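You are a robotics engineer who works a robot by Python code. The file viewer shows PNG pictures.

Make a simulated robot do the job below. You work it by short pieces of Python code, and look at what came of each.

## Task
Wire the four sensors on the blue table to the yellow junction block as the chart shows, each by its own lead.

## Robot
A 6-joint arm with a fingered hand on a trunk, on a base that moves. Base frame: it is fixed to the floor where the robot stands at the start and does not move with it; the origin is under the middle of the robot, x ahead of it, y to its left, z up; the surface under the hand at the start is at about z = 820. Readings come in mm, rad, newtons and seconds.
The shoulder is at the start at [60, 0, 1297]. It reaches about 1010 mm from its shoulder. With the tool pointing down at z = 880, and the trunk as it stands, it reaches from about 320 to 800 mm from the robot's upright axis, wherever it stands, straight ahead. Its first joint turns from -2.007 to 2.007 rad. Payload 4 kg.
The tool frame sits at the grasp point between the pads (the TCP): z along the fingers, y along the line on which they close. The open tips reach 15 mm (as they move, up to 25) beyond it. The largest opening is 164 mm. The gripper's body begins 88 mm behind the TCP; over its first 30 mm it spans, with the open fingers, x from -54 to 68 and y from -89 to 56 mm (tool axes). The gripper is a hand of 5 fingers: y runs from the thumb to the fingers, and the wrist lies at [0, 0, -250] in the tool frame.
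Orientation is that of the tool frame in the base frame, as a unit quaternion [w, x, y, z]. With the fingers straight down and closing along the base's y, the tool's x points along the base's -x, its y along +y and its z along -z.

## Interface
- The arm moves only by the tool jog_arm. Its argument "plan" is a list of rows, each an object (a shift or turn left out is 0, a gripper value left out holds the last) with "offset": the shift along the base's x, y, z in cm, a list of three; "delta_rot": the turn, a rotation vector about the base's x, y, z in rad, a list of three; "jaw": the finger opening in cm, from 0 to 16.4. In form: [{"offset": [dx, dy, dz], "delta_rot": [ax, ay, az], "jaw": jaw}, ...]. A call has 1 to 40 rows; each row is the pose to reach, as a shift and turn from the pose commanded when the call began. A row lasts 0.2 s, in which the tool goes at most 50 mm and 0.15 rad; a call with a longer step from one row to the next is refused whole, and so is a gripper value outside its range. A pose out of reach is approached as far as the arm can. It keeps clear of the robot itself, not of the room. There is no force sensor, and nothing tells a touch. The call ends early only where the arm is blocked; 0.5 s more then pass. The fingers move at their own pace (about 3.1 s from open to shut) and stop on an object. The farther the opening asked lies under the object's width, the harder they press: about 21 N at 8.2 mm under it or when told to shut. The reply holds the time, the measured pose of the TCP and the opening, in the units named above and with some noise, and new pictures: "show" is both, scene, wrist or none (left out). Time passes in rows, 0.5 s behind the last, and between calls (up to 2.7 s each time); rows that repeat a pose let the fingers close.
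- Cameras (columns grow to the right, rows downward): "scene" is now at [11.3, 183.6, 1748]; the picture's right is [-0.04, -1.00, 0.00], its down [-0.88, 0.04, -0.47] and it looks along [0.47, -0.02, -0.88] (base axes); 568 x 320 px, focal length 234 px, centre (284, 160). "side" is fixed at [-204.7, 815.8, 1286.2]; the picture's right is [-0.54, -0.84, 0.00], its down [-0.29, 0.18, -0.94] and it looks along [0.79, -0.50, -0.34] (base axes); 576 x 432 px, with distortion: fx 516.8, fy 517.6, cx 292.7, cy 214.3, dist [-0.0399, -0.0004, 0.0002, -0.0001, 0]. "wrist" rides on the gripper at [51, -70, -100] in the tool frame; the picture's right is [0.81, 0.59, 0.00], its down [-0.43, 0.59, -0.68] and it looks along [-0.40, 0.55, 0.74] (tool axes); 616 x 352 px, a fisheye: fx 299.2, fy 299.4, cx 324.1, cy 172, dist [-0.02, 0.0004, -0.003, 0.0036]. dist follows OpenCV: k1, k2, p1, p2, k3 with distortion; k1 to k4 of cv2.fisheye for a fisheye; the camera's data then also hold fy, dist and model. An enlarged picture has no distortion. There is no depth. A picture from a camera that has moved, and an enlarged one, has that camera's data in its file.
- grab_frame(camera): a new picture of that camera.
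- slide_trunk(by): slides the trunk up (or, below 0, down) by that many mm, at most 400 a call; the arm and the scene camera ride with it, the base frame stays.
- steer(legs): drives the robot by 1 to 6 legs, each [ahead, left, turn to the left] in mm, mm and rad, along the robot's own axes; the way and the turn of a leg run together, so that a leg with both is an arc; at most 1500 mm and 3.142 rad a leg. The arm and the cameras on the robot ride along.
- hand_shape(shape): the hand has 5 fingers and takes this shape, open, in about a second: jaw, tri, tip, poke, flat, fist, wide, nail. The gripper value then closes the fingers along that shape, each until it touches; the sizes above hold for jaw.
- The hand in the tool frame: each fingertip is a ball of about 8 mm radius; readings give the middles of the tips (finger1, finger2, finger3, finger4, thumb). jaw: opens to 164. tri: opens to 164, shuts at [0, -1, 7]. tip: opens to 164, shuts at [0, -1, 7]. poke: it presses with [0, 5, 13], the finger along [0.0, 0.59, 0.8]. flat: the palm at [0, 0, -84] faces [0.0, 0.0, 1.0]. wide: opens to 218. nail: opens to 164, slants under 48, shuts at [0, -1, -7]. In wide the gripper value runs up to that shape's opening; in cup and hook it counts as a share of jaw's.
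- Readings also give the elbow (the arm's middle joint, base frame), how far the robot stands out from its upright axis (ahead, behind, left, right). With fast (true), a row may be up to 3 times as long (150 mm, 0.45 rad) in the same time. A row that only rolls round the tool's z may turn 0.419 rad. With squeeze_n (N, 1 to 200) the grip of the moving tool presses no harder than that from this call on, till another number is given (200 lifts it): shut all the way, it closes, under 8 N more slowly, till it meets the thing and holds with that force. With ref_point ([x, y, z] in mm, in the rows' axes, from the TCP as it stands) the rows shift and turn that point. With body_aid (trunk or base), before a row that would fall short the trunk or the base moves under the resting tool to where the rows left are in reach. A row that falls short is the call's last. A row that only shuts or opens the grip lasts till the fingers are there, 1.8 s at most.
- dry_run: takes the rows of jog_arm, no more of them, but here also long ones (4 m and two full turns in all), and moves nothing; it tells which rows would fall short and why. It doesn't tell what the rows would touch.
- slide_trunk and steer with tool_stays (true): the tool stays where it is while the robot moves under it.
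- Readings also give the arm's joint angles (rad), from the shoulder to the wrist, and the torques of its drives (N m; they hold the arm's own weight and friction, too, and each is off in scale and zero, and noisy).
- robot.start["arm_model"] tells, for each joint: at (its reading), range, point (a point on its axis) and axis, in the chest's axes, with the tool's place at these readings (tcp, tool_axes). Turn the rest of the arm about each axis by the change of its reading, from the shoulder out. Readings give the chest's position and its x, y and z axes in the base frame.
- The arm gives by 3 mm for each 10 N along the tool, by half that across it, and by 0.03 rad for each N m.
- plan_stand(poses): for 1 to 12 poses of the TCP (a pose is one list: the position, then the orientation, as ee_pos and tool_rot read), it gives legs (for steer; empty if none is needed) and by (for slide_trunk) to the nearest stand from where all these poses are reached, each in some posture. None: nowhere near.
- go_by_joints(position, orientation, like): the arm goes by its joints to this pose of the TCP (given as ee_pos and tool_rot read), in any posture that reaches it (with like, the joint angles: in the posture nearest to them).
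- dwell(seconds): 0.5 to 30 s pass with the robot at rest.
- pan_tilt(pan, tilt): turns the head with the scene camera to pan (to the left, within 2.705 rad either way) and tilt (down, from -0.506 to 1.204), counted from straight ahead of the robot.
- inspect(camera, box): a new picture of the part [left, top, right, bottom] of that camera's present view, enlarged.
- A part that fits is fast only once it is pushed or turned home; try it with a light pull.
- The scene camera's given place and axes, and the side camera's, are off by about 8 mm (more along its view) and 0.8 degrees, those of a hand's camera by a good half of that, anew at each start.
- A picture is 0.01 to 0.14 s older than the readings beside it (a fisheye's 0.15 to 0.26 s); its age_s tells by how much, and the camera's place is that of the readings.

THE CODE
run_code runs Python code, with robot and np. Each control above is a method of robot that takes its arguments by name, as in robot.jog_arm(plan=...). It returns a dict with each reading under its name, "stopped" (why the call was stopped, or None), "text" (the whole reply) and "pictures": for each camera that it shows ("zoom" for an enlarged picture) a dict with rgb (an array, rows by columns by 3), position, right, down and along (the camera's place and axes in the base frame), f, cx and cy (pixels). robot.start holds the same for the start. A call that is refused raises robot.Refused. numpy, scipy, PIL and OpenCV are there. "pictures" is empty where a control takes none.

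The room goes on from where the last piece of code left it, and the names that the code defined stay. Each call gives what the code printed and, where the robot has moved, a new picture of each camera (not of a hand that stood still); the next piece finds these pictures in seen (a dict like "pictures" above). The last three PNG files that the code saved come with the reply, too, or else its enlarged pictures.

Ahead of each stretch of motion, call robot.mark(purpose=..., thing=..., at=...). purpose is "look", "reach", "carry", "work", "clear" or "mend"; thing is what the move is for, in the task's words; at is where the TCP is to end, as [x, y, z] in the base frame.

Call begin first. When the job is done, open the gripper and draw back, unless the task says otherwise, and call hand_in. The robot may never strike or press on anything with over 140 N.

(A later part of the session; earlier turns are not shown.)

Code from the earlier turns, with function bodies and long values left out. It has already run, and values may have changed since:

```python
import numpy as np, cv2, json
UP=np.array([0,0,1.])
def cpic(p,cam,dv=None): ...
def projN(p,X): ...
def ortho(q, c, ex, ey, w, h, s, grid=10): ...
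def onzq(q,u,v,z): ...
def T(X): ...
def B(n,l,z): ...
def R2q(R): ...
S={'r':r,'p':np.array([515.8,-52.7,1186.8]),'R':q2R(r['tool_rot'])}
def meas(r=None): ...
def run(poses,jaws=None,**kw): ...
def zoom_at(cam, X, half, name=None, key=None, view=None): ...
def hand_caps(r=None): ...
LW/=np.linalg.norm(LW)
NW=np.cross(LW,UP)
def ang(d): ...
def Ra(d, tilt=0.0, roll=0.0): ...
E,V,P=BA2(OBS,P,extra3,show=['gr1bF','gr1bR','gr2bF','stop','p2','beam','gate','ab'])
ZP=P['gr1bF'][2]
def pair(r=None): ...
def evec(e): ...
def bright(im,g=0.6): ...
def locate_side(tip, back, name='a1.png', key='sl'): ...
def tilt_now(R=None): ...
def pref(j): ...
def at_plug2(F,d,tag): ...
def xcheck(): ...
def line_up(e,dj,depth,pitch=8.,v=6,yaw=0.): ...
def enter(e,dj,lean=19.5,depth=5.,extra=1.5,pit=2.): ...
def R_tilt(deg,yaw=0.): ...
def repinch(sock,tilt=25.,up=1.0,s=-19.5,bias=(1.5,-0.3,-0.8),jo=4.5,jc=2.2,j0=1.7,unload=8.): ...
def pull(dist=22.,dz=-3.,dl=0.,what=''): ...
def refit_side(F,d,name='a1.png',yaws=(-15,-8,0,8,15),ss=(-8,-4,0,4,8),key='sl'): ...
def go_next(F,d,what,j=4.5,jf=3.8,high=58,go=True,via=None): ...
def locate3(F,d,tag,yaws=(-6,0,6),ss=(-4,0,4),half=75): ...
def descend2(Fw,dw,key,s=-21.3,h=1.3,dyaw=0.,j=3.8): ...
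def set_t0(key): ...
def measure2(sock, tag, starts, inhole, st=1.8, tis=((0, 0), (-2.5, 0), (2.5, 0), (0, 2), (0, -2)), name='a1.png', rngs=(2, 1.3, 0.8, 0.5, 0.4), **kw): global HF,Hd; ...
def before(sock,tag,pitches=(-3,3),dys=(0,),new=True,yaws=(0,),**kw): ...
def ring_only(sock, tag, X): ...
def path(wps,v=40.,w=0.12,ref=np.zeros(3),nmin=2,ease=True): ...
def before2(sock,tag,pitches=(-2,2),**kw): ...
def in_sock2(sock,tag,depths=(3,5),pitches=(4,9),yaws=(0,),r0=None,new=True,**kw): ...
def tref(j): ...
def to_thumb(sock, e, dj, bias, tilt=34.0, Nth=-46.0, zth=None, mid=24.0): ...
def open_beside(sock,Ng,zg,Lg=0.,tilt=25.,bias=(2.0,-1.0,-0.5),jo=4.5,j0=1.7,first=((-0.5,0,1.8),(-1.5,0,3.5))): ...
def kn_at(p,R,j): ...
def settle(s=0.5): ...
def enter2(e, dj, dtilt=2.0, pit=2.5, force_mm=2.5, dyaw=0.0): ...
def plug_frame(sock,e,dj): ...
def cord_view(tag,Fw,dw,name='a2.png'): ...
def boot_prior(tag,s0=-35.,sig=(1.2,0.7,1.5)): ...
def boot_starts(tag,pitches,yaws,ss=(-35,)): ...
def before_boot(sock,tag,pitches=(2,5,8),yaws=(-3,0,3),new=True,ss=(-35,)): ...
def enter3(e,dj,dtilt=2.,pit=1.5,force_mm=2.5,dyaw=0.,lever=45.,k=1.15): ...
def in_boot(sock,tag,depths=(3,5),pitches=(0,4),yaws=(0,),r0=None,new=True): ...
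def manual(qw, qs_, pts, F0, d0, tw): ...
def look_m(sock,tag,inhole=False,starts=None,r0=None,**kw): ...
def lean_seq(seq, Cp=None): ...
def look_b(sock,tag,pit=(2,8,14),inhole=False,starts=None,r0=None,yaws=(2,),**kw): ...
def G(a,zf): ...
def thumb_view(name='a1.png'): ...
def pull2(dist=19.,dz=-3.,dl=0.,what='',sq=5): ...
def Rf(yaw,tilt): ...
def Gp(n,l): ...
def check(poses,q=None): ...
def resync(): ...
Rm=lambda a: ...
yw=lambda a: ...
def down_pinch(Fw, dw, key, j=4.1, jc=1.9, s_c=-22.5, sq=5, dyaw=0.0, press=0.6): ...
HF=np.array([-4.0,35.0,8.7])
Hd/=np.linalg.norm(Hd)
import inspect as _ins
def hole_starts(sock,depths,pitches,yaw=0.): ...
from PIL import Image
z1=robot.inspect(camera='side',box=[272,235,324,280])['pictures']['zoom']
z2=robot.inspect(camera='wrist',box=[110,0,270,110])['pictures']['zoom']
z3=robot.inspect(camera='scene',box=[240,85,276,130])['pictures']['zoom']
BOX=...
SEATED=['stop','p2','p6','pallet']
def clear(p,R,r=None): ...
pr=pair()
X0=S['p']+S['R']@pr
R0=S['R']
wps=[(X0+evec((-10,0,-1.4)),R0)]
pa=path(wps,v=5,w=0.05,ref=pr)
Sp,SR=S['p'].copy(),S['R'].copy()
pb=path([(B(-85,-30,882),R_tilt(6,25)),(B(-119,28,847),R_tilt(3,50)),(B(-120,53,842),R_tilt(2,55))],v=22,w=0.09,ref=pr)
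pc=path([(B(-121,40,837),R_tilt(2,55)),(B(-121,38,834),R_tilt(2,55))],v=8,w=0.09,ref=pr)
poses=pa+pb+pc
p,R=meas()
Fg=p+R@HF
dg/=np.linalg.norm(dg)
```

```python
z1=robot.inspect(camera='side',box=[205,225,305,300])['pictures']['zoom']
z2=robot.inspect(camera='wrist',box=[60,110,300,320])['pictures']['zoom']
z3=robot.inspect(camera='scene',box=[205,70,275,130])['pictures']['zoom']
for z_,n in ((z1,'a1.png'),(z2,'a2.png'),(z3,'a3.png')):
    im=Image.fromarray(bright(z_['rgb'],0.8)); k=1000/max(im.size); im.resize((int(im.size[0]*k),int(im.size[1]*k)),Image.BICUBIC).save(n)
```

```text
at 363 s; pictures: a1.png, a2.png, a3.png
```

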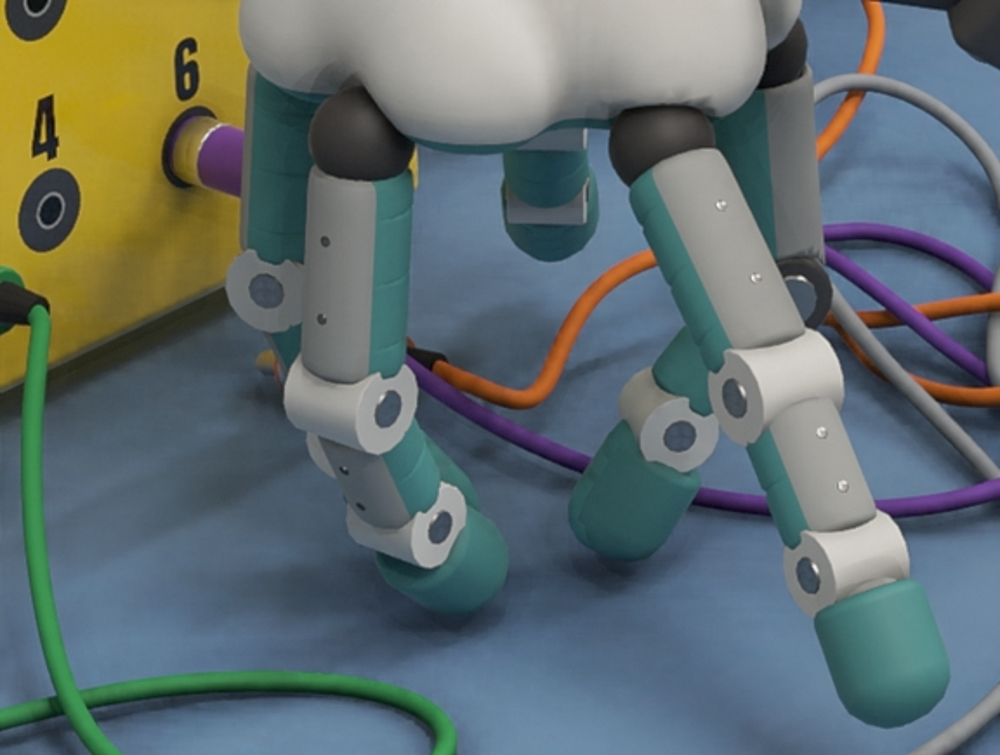

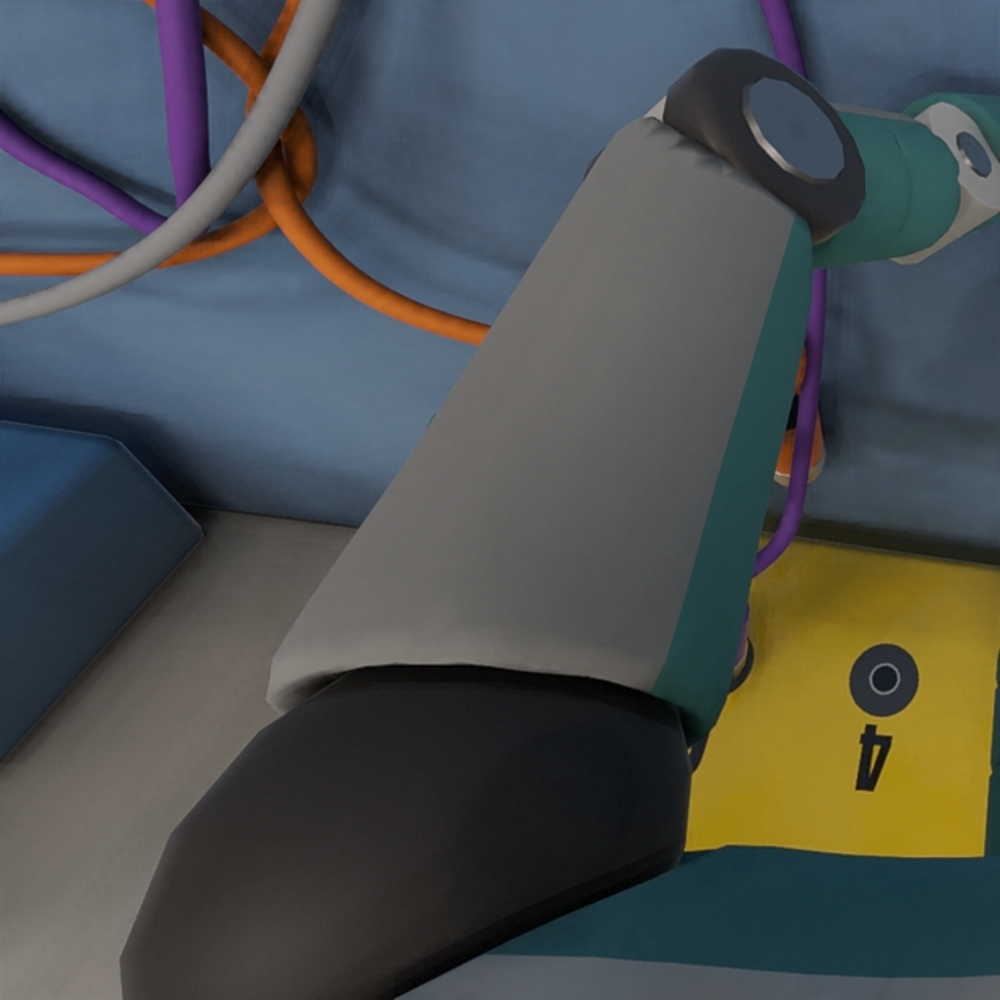

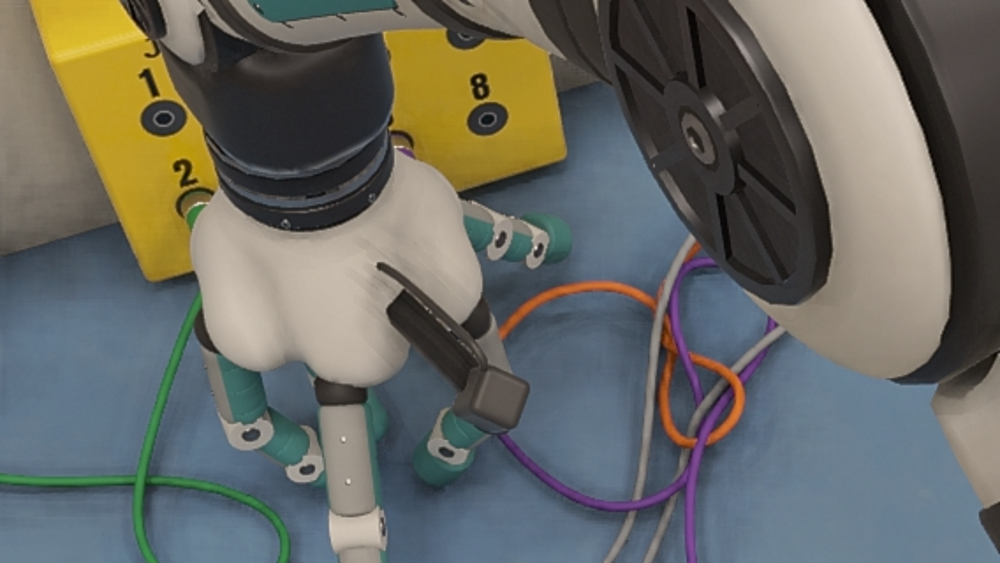

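```python
qs3=[cpic(z1,'side'),cpic(z2,'wrist'),cpic(z3,'scene')]
def cmask(rgb,col):
    h=cv2.cvtColor(rgb,cv2.COLOR_RGB2HSV).astype(int); H,Sa,V=h[...,0],h[...,1],h[...,2]
    if col=='orange': m=(H>=5)&(H<=16)&(Sa>130)&(V>60)
    if col=='purple': m=(H>=125)&(H<=150)&(Sa>80)&(V>40)
    return m
def voxels(qs,col,box,dil=(1,1,3),st=1.):
    g=np.stack(np.meshgrid(*[np.arange(a,b,st) for a,b in box],indexing='ij'),-1).reshape(-1,3)
    X=B(0,0,0)+g[:,:1]*NW+g[:,1:2]*LW+g[:,2:]*UP; hit=[]
    for q,d_ in zip(qs,dil):
        m=cv2.dilate(cmask(q['rgb'],col).astype(np.uint8),np.ones((2*d_+1,2*d_+1),np.uint8)); uv=np.round(projN(q,X)).astype(int); H,W=m.shape
        ok=(uv[:,0]>=0)&(uv[:,0]<W)&(uv[:,1]>=0)&(uv[:,1]<H); h=np.zeros(len(g),bool); h[ok]=m[uv[ok,1],uv[ok,0]]>0; hit.append(h)
    return g,np.array(hit)
g,h=voxels(qs3,'orange',((-130,-10),(-120,10),(820,870)))
for nm,sel in (('side&scene',h[0]&h[2]),('side&wrist',h[0]&h[1]),('wrist&scene',h[1]&h[2])):
    G=g[sel]; print(nm,[(int(l),np.round(np.median(G[np.abs(G[:,1]-l)<2][:,[0,2]],0)).tolist()) for l in range(-100,10,8) if (np.abs(G[:,1]-l)<2).any()])
def px(q,im_xy,zz):
    k=max(q['rgb'].shape[:2])/1000; return np.round(T(onzq(q,im_xy[0]*k,im_xy[1]*k,zz)),1)
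print('pin tip',px(qs3[0],(262,362),ZP),'boot end',px(qs3[0],(440,362),ZP),'bend',px(qs3[0],(535,398),823))
print('wrist: front',px(qs3[1],(797,478),ZP),'boot',px(qs3[1],(795,400),ZP))
```

```text
side&scene [(-100, [-120.0, 829.0]), (-92, [-126.0, 833.0]), (-84, [-75.0, 836.0]), (-76, [-71.0, 833.0]), (-68, [-73.0, 835.0]), (-60, [-78.0, 838.0]), (-52, [-83.0, 840.0]), (-44, [-87.0, 841.0]), (-36, [-92.0, 842.0]), (-28, [-120.0, 868.0])]
side&wrist [(-100, [-62.0, 826.0]), (-92, [-60.0, 827.0]), (-84, [-65.0, 830.0]), (-76, [-77.0, 839.0]), (-68, [-87.0, 846.0]), (-20, [-24.0, 822.0]), (-12, [-116.0, 863.0])]
wrist&scene [(-100, [-100.0, 835.0]), (-92, [-99.0, 843.0]), (-84, [-88.0, 844.0]), (-76, [-85.0, 844.0]), (-68, [-93.0, 851.0]), (-60, [-103.0, 860.0])]
pin tip [-29.2 -10.4 827.5] boot end [-59.4 -32.7 827.5] bend [-80.7 -38.2 823. ]
wrist: front [-25.6 -13.9 827.5] boot [-59.3 -17.2 827.5]
at 363 s; pictures: none, as the robot has not moved
```

```python
ct=np.array([0,-1,6.8])
poses=path([(B(-135,25,862),R_tilt(1,48)),(B(-105,-35,880),R_tilt(0,22)),(B(-84,-66,872),R_tilt(0,10))],v=30,w=0.12,ref=ct)
check(poses); print([clear(*q_) for q_ in poses])
robot.mark(purpose='mend',thing='orange lead, to draw its plug out from under the purple cord',at=poses[-1][0].tolist())
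r=run(poses,[3.8]+[None]*(len(poses)-1))
def three(cN,cL,cz=828,hs=(50,110,30),names=('a1.png','a2.png','a3.png')):
    X=B(cN,cL,cz); out=[]
    for cam,h_,n in zip(('side','wrist','scene'),hs,names):
        z_=zoom_at(cam,X,h_,None); out.append(cpic(z_,cam))
        if n:
            im=Image.fromarray(bright(z_['rgb'],0.8)); k=900/max(im.size); im.resize((int(im.size[0]*k),int(im.size[1]*k)),Image.BICUBIC).save(n)
    return out
qs3=three(-75,-45)
```

```text
10 rows; q min [-0.64  0.8   0.    1.16 -0.    0.93 -0.65] max [-0.49  0.9   0.    1.35  0.02  1.08 -0.05] step [0.03 0.02 0.   0.04 0.01 0.03 0.09]
[('plug_p6', np.float64(32.3)), ('plug_p6', np.float64(45.4)), ('plug_p2', np.float64(53.9)), ('plug_p6', np.float64(42.6)), ('plug_p6', np.float64(30.9)), ('plug_p6', np.float64(28.2)), ('plug_p6', np.float64(26.4)), ('plug_p6', np.float64(18.8)), ('plug_p6', np.float64(16.9)), ('plug_p6', np.float64(16.9))]
t 365.6 stopped None tcp(T) [-82.76 -66.69 879.3 ] err [ 0.25 -0.86  0.5 ] rot err mrad [-0.75  2.73  1.53] w 38.4
  q [-0.49  0.89  0.    1.17  0.    1.08 -0.05] tq [  1.3  -23.75   0.61  -9.58  -0.11  -0.2   -0.12] chest z 1098.4
  tips f2,f3,th [[16.1, 21.7, 5.2], [-16.2, 20.9, 6.8], [0.1, -26.8, 7.6]]
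at 366 s; pictures: scene, wrist, side, a1.png, a2.png, a3.png
```

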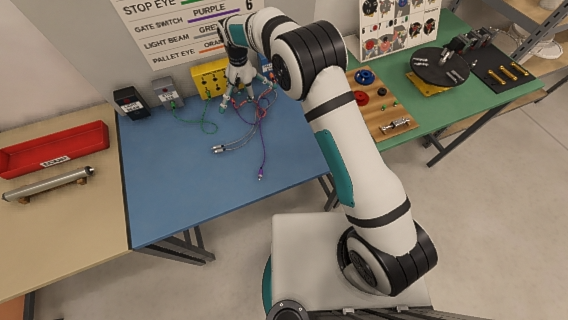

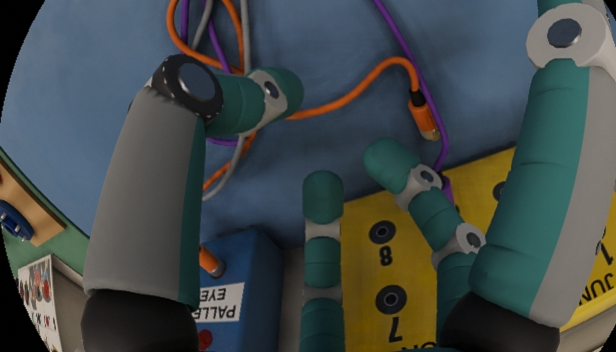

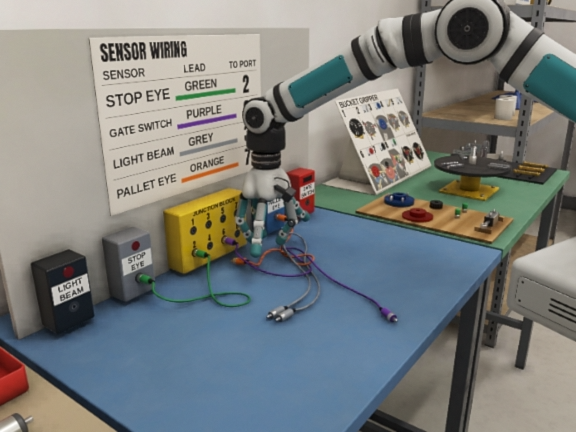

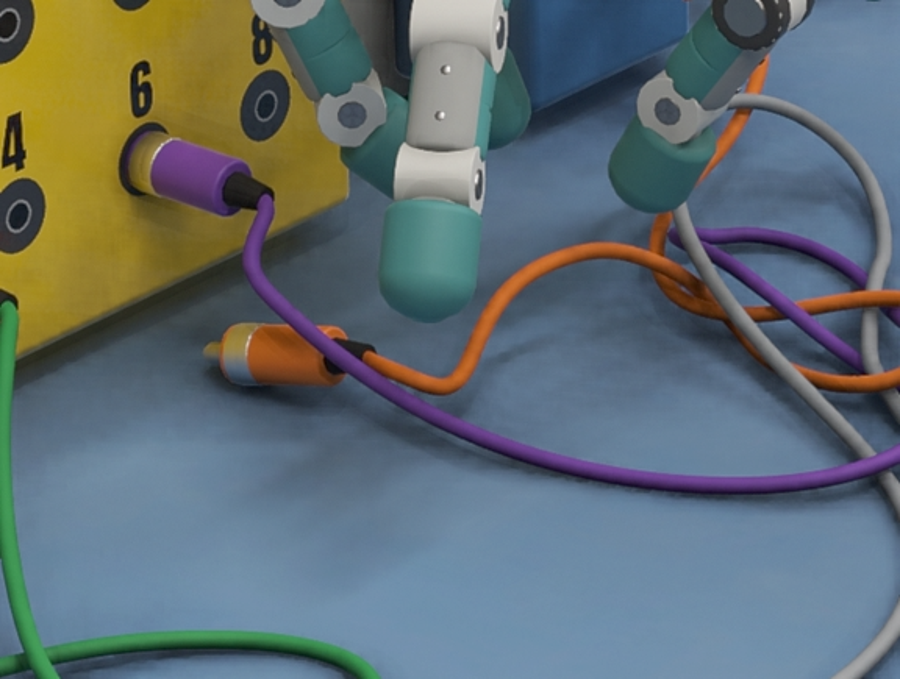

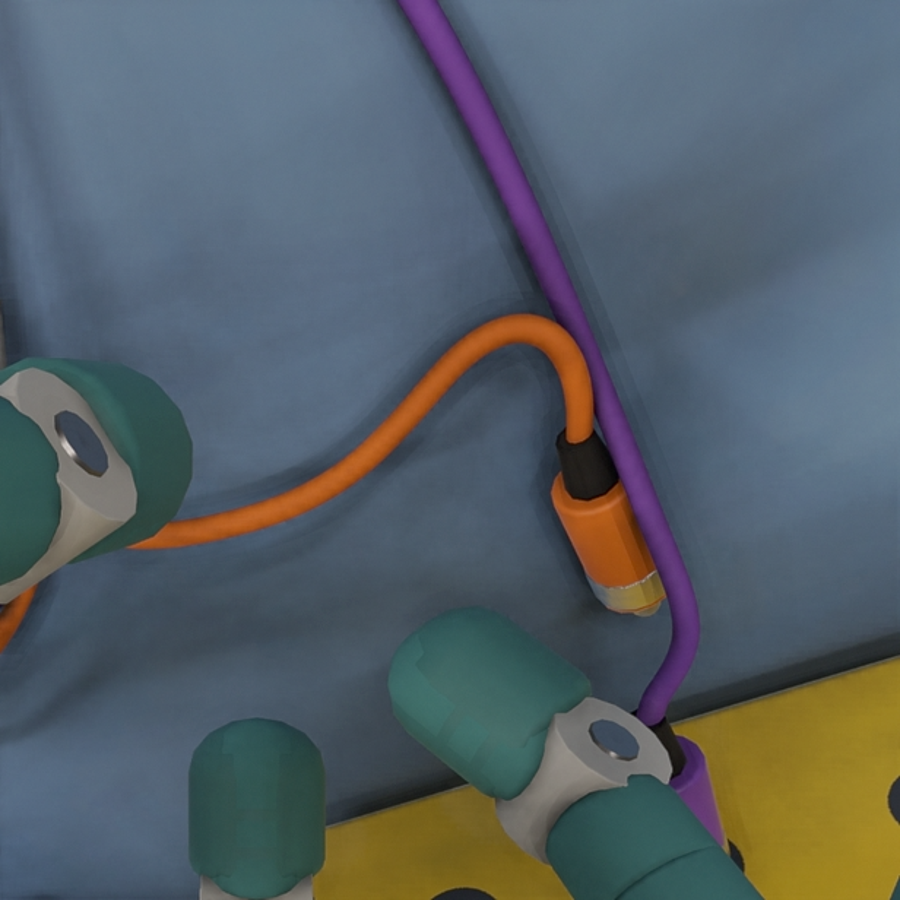

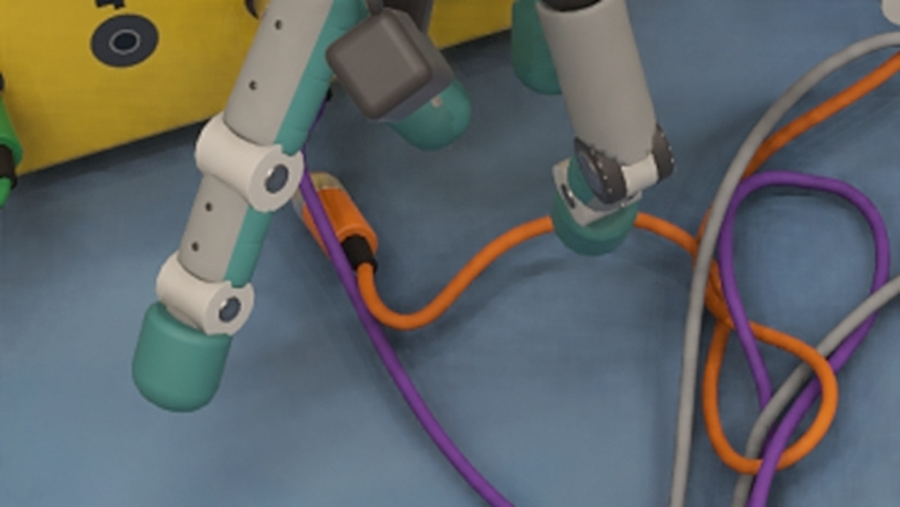

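```python
g,h=voxels(qs3,'orange',((-130,-10),(-120,10),(820,860)),dil=(1,1,2))
for nm,sel in (('side&wrist',h[0]&h[1]),('side&scene',h[0]&h[2])):
    G=g[sel]; print(nm,[(int(l),np.round(np.median(G[np.abs(G[:,1]-l)<2][:,[0,2]],0)).tolist()) for l in range(-100,0,6) if (np.abs(G[:,1]-l)<2).any()])
g,h=voxels(qs3,'purple',((-170,-20),(-60,20),(820,875)),dil=(1,1,2))
G=g[h[0]&h[1]]; print('purple',[(int(n),np.round(np.median(G[np.abs(G[:,0]-n)<2][:,[1,2]],0)).tolist()) for n in range(-160,-20,10) if (np.abs(G[:,0]-n)<2).any()])
F,d=locate_side((233,260),(247,261),name='a1.png')
im=ortho(qs3[1],B(-85,-45,823),-LW,-NW,160,160,5,grid=10); Image.fromarray(bright(im,0.8)).save('a2.png')
```

```text
side&wrist [(-88, [-85.0, 840.0]), (-82, [-85.0, 842.0]), (-76, [-84.0, 843.0]), (-70, [-83.0, 843.0]), (-64, [-80.0, 840.0]), (-58, [-78.0, 835.0]), (-52, [-79.0, 833.0]), (-46, [-82.0, 833.0]), (-40, [-85.0, 834.0]), (-34, [-90.0, 837.0]), (-28, [-92.0, 836.0]), (-22, [-45.0, 827.0]), (-16, [-46.0, 831.0])]
side&scene [(-100, [-100.0, 831.0]), (-94, [-96.0, 840.0]), (-88, [-96.0, 845.0]), (-70, [-67.0, 826.0]), (-64, [-76.0, 837.0]), (-58, [-80.0, 839.0]), (-52, [-84.0, 842.0]), (-46, [-88.0, 843.0]), (-40, [-89.0, 840.0]), (-34, [-90.0, 836.0]), (-28, [-93.0, 836.0]), (-22, [-50.0, 830.0]), (-16, [-52.0, 834.0]), (-10, [-51.0, 833.0])]
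purple [(-130, [-24.0, 822.0]), (-120, [-21.0, 823.0]), (-110, [-19.0, 824.0]), (-100, [-18.0, 826.0]), (-90, [-16.0, 828.0]), (-80, [-15.0, 831.0]), (-70, [-14.0, 835.0]), (-60, [-14.0, 839.0]), (-50, [-13.0, 844.0]), (-40, [-16.0, 857.0]), (-30, [-21.0, 872.0])]
score 54 [-34.   -13.98 827.46] [12.54  0.  ]
at 366 s; pictures: a1.png, a2.png
```

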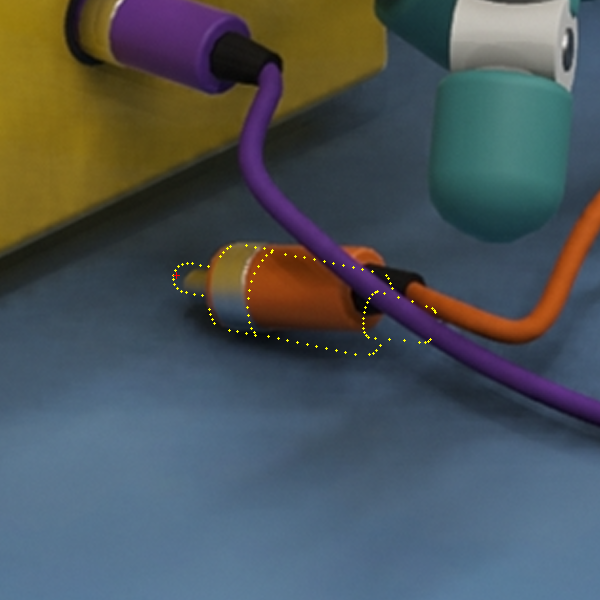

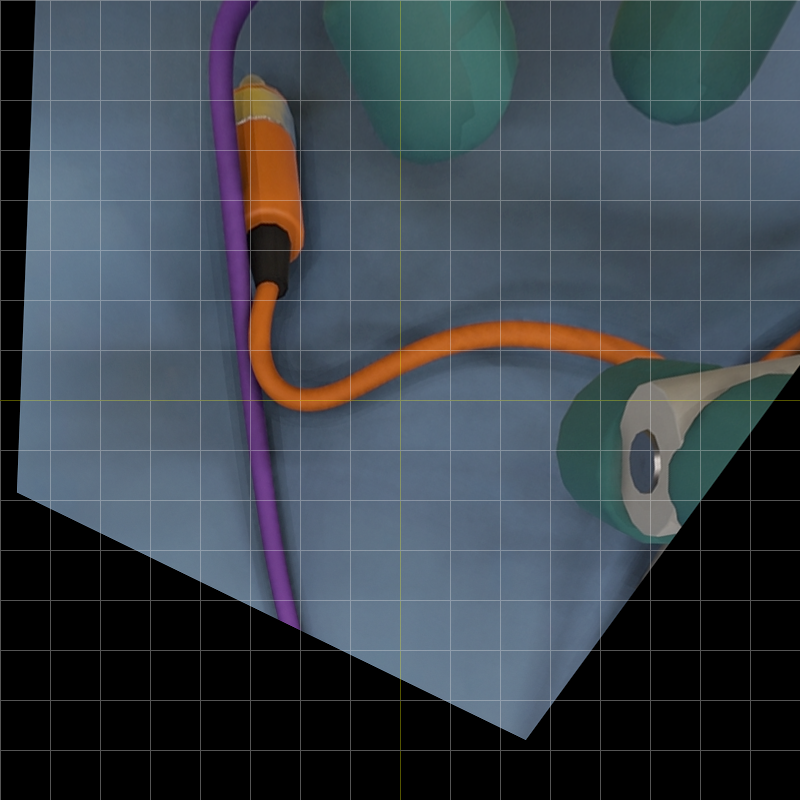

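```python
poses=path([(B(-82,-65,850),R_tilt(0,10)),(B(-81,-64,838),R_tilt(0,10))],v=14,w=0.12,ref=ct)
check(poses); print([clear(*q_) for q_ in poses])
r=run(poses,[3.0]+[None]*(len(poses)-1),squeeze_n=8)
qs3=three(-80,-60,838,hs=(36,80,24))
p,R=meas(); print([np.round(T(p+R@np.array(f)),1).tolist() for f in S['r']['fingertips']])
g,h=voxels(qs3,'orange',((-130,-10),(-120,10),(820,860)),dil=(1,1,2))
for nm,sel in (('side&wrist',h[0]&h[1]),):
    G=g[sel]; print(nm,[(int(l),np.round(np.median(G[np.abs(G[:,1]-l)<2][:,[0,2]],0)).tolist()) for l in range(-100,0,6) if (np.abs(G[:,1]-l)<2).any()])
```

```text
5 rows; q min [-0.49  0.91  0.    1.15 -0.    1.03 -0.05] max [-0.49  0.96  0.    1.16 -0.    1.07 -0.05] step [0.   0.02 0.   0.   0.   0.01 0.  ]
[('plug_p6', np.float64(5.2)), ('plug_p6', np.float64(-1.6)), ('plug_p6', np.float64(-6.2)), ('plug_p6', np.float64(-9.0)), ('plug_p6', np.float64(-9.4))]
t 367.1 stopped None tcp(T) [-80.54 -61.97 845.2 ] err [-0.52  1.86  0.4 ] rot err mrad [-3.48  1.97  4.25] w 29.8
  q [-0.49  0.95  0.    1.16 -0.    1.03 -0.05] tq [  0.82 -23.9    0.11  -9.75  -0.11  -0.03  -0.01] chest z 1098.3
  tips f2,f3,th [[13.6, 19.3, 6.5], [-14.1, 18.1, 6.7], [-0.4, -22.6, 7.1]]
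[[-135.6, 39.9, 852.9], [-64.0, -45.2, 838.6], [-60.2, -72.6, 838.5], [-95.5, -176.0, 852.1], [-102.7, -66.4, 838.2]]
side&wrist [(-88, [-86.0, 841.0]), (-82, [-88.0, 844.0]), (-76, [-87.0, 844.0]), (-70, [-85.0, 844.0]), (-64, [-81.0, 840.0]), (-58, [-80.0, 838.0]), (-52, [-83.0, 839.0]), (-46, [-88.0, 842.0]), (-40, [-93.0, 846.0]), (-34, [-98.0, 849.0]), (-28, [-101.0, 850.0]), (-22, [-103.0, 854.0])]
at 367 s; pictures: scene, wrist, side, a1.png, a2.png, a3.png
```

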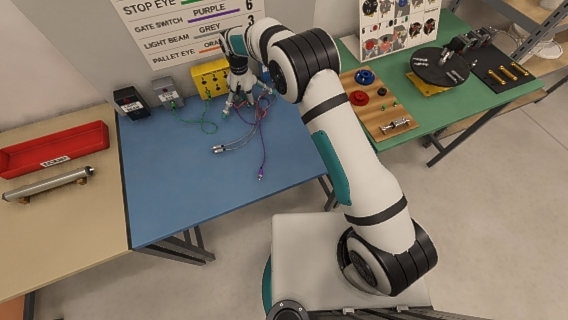

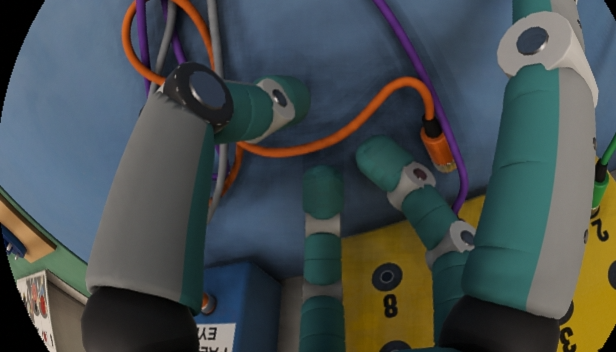

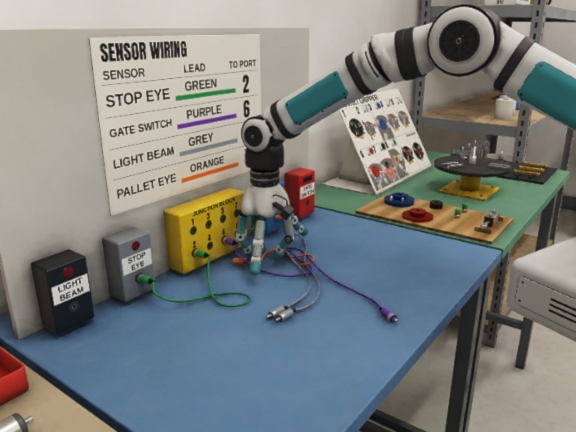

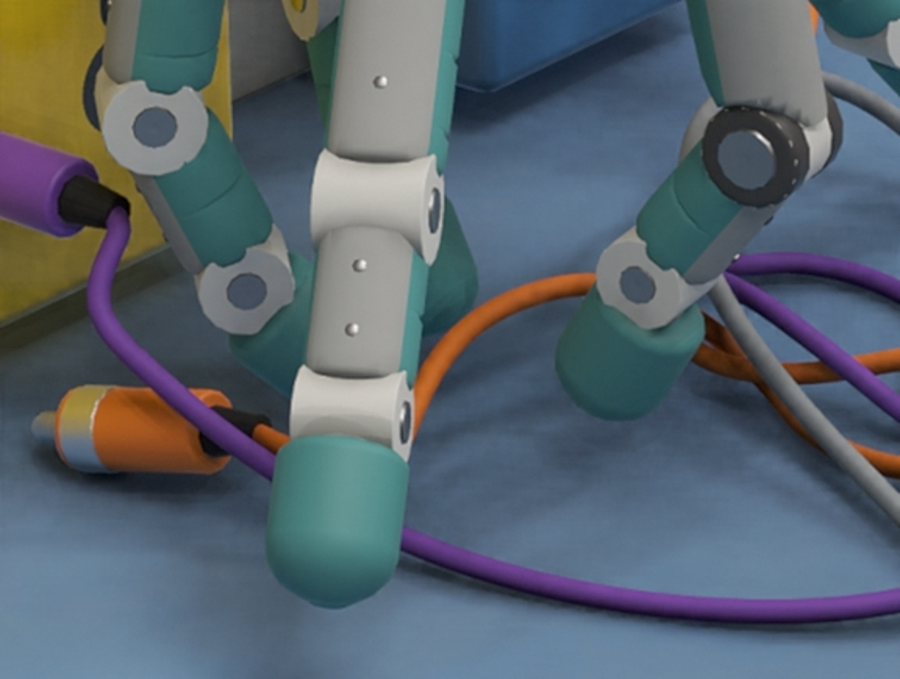

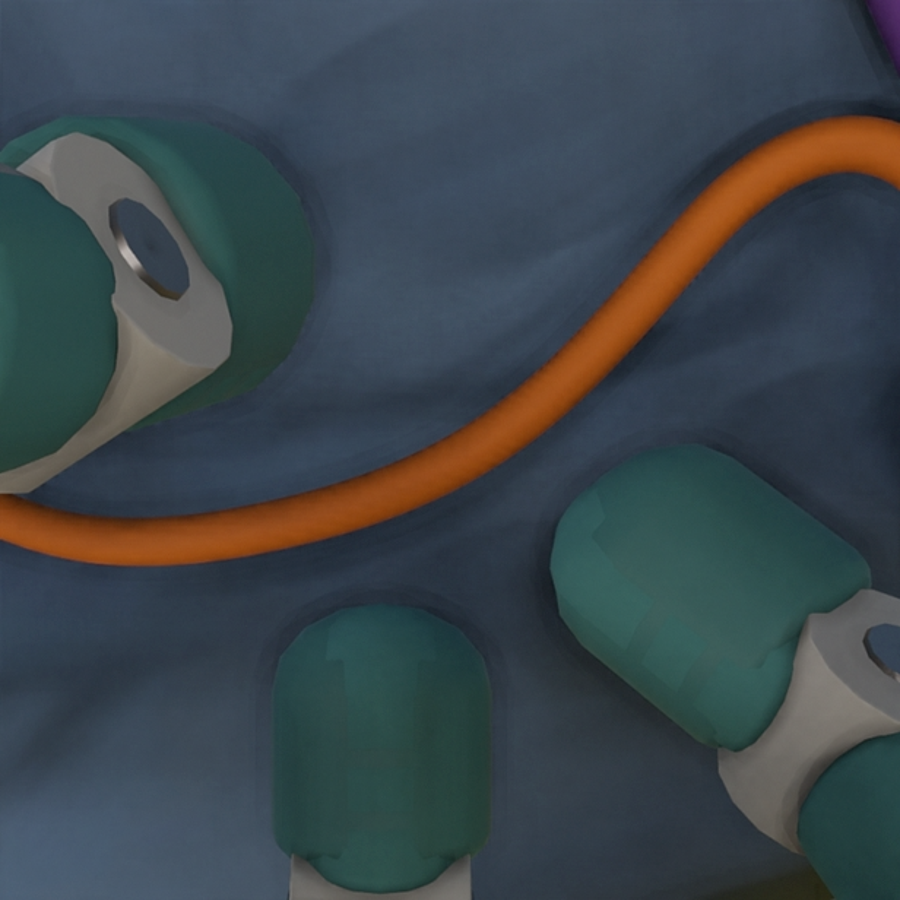

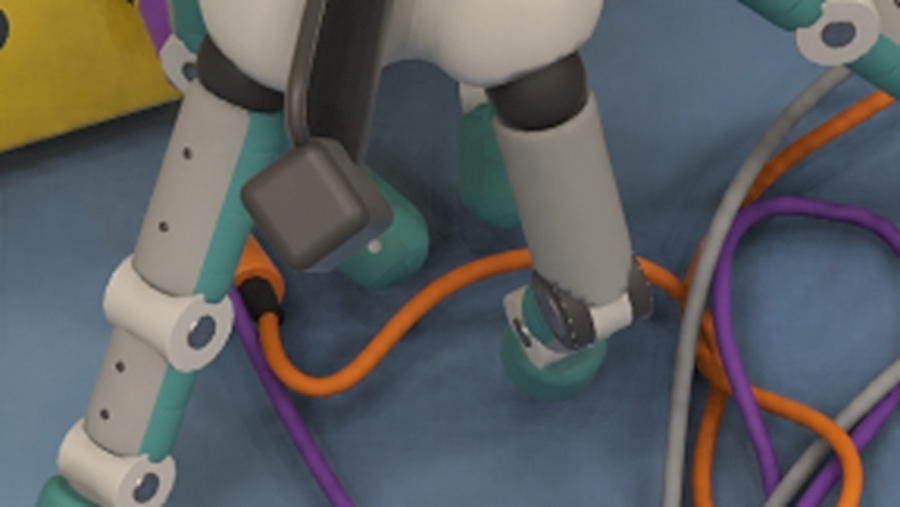

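```python
q_=(S['p']+evec((-0.5,-1.5,1.2)),S['R'])
r=run([q_,q_,q_],[None,0.0,None],squeeze_n=8)
qs3=three(-80,-62,839,hs=(36,60,24),names=('a1.png','a2.png',None))
```

```text
t 369.0 stopped None tcp(T) [-80.04 -65.16 845.8 ] err [ 0.48  0.17 -0.2 ] rot err mrad [-3.48  1.97  4.25] w 0.0
  q [-0.49  0.95  0.    1.16 -0.    1.03 -0.05] tq [  1.73 -23.86   0.25  -9.89  -0.06  -0.04  -0.08] chest z 1098.3
  tips f2,f3,th [[4.9, 5.5, 10.9], [-6.1, 5.2, 10.2], [0.0, -7.1, 8.8]]
at 369 s; pictures: scene, wrist, side, a1.png, a2.png
```

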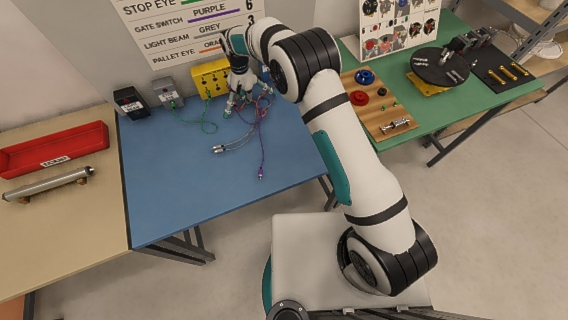

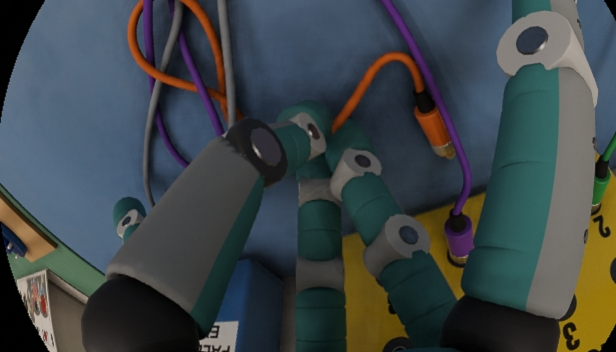

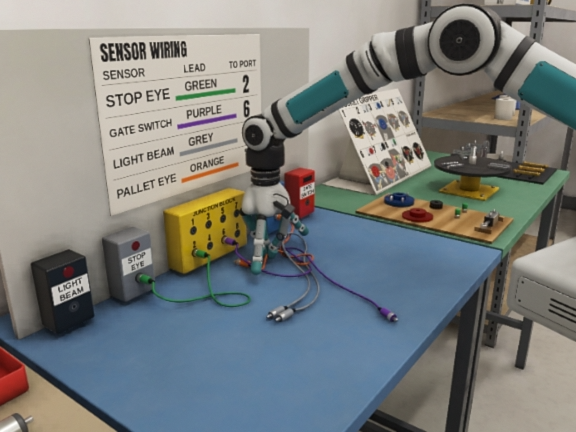

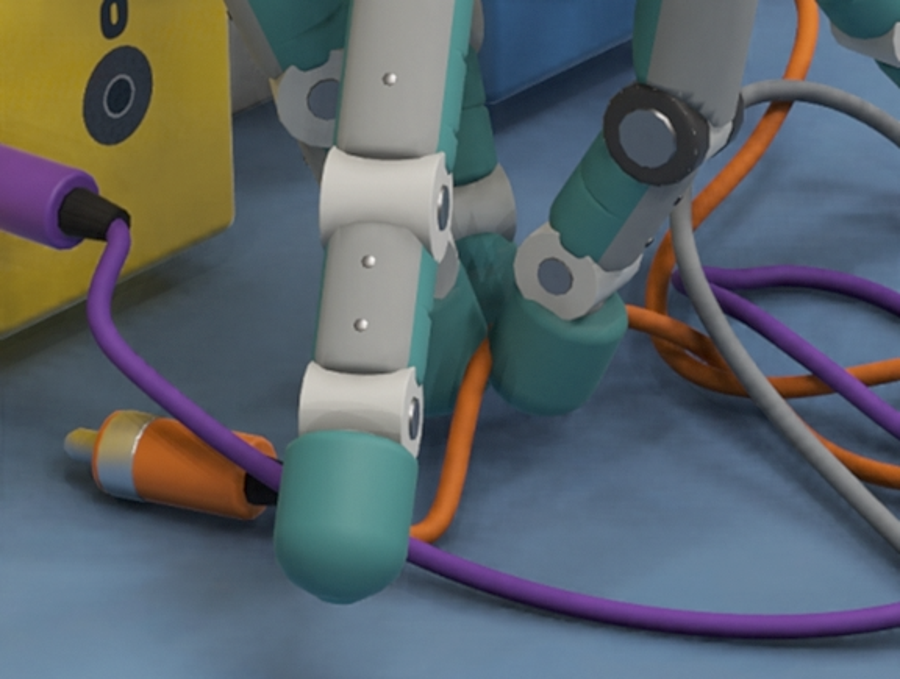

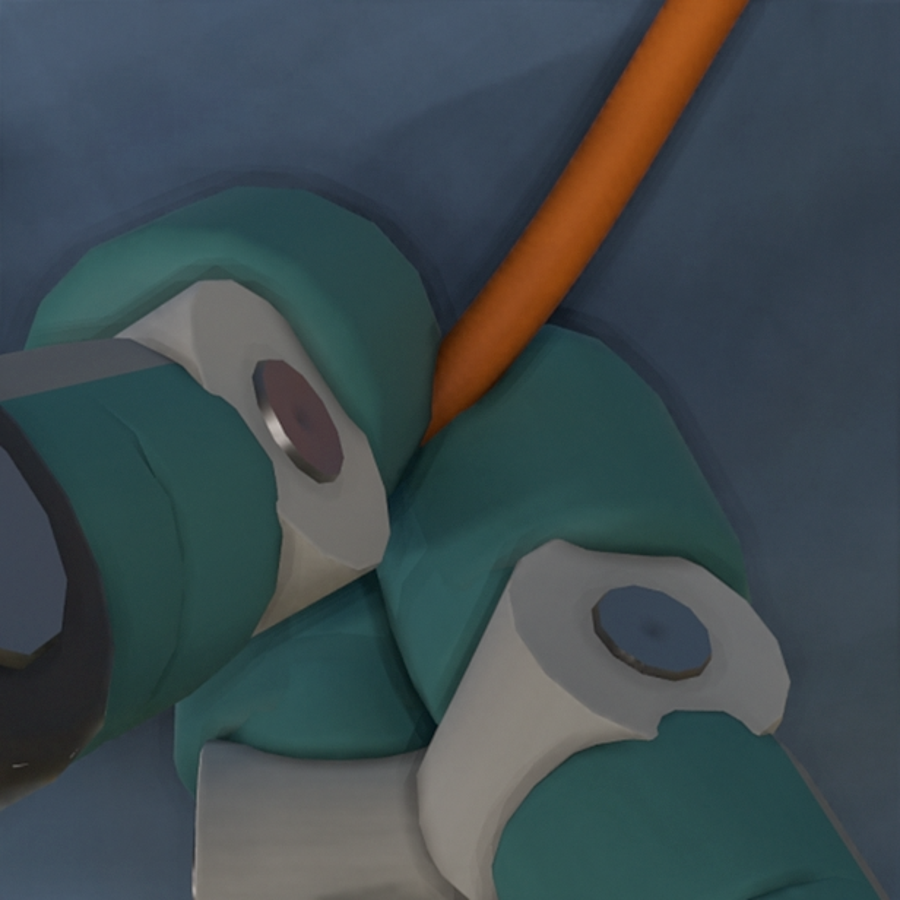

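```python
poses=path([(B(-86,-90,860),R_tilt(0,2)),(B(-100,-103,866),R_tilt(0,-10)),(B(-128,-96,858),R_tilt(0,-22))],v=14,w=0.1,ref=ct)
check(poses); cl=[clear(*q_) for q_ in poses]; print(cl); assert min(c[1] for c in cl[1:])>3
r=run(poses)
qs3=three(-90,-55,830,hs=(45,120,28))
```

```text
10 rows; q min [-0.48  0.79  0.    1.16 -0.    0.94 -0.04] max [-0.44  0.95  0.    1.41 -0.    1.04  0.47] step [0.01 0.03 0.   0.05 0.   0.03 0.09]
[('plug_p6', np.float64(25.2)), ('block', np.float64(33.4)), ('block', np.float64(38.3)), ('block', np.float64(42.1)), ('block', np.float64(46.9)), ('block', np.float64(51.8)), ('block', np.float64(59.1)), ('plug_p6', np.float64(64.1)), ('plug_p6', np.float64(66.4)), ('plug_p6', np.float64(66.8))]
t 371.6 stopped None tcp(T) [-128.73  -96.38  864.3 ] err [-1.65 -0.   -0.5 ] rot err mrad [-2.8   2.86  6.19] w 0.0
  q [-0.45  0.78  0.    1.41 -0.    0.95  0.46] tq [  1.79 -21.    -0.45  -9.38   0.04   0.18  -0.15] chest z 1098.3
  tips f2,f3,th [[4.6, 4.4, 10.5], [-6.4, 4.1, 9.4], [-0.1, -7.3, 9.5]]
at 372 s; pictures: scene, wrist, side, a1.png, a2.png, a3.png
```

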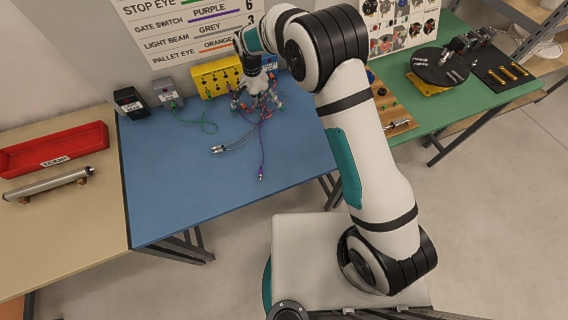

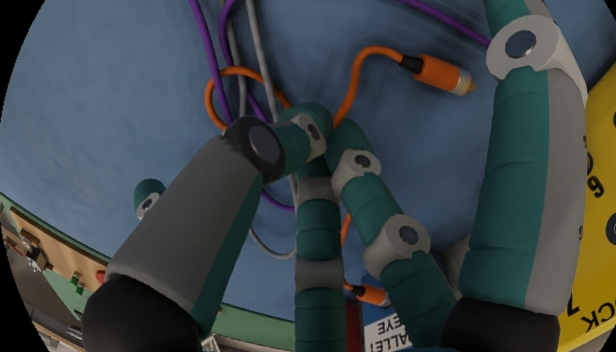

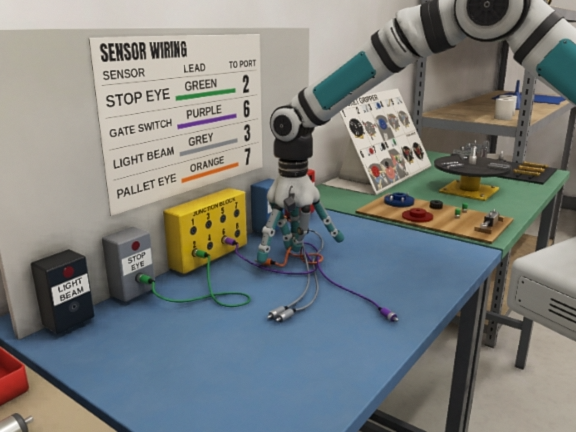

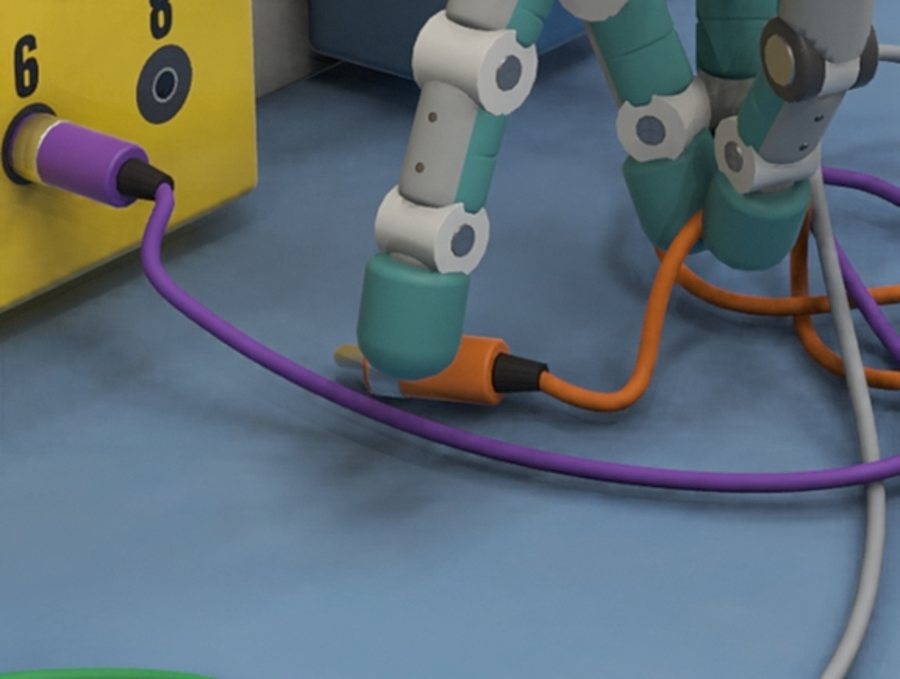

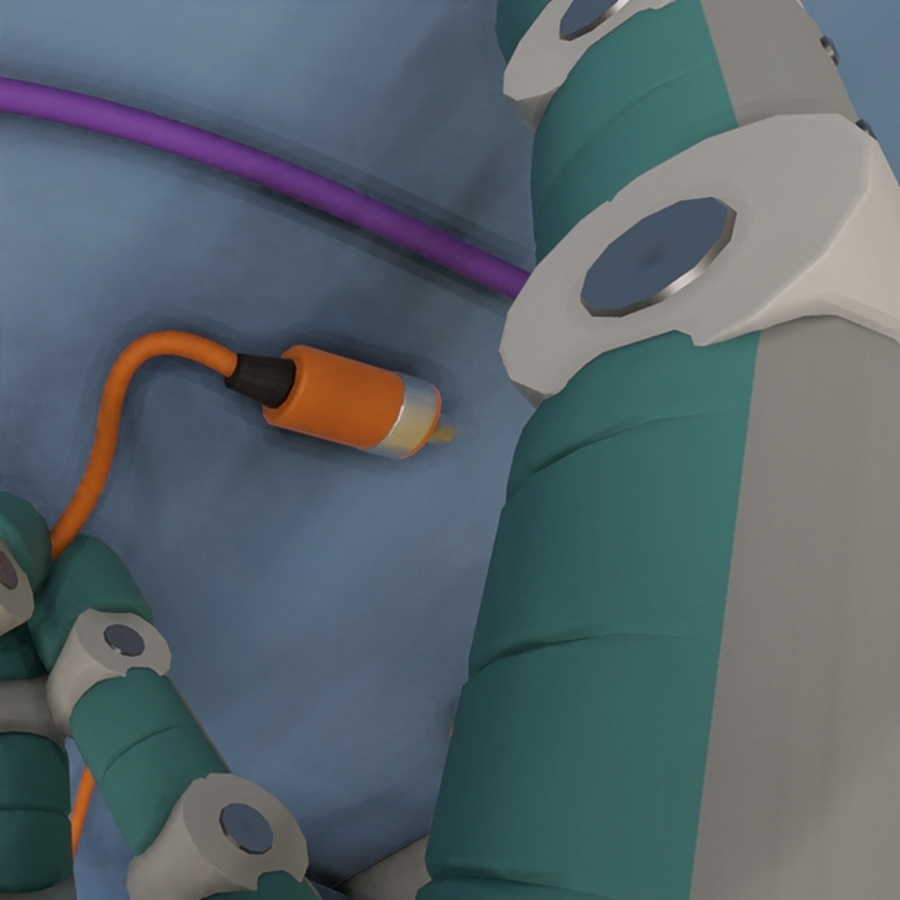

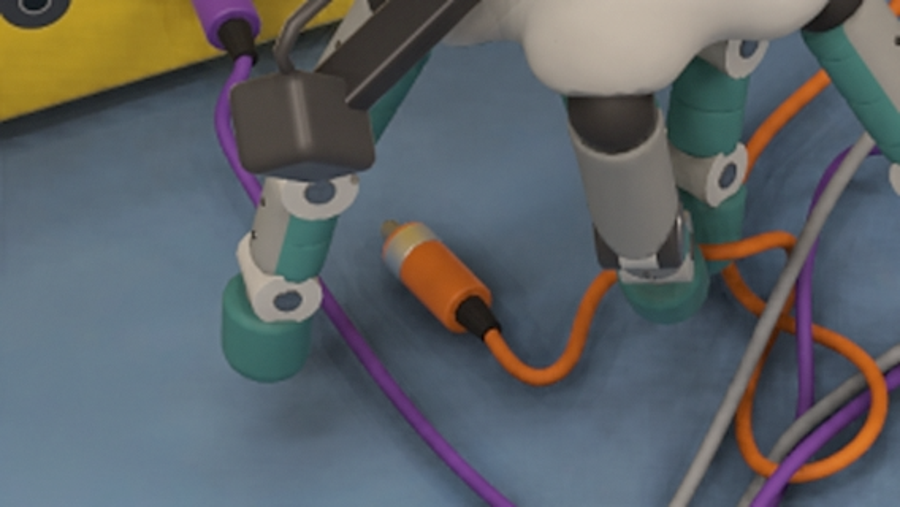

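```python
ps_=cpic(robot.start['pictures']['side'],'side')
k=max(qs3[0]['rgb'].shape[:2])/900
a=onzq(qs3[0],335*k,355*k,ZP); b=onzq(qs3[0],545*k,378*k,ZP); d=(a-b)/np.linalg.norm(a-b); F=a-10*d; print(T(a),T(b),ang(d))
Fw,dw=locate3(F,d,'147')
im=ortho(qs3[1],B(-105,-55,825),-LW,-NW,160,160,5,grid=10); Image.fromarray(bright(im,0.8)).save('a2.png')
```

```text
[-67.32 -41.22 827.47] [-109.99  -58.6   827.47] [22.16  0.  ]
score 29 free dz 1.6
wrist [-77.14 -42.88 827.47] [16.36  0.  ] rel guess [ 0.28 -2.17  0.  ] picture-command [-1.34  0.37 -0.42] picture-reading [0.31 0.38 0.08]
at 372 s; pictures: a1.png, a2.png
```

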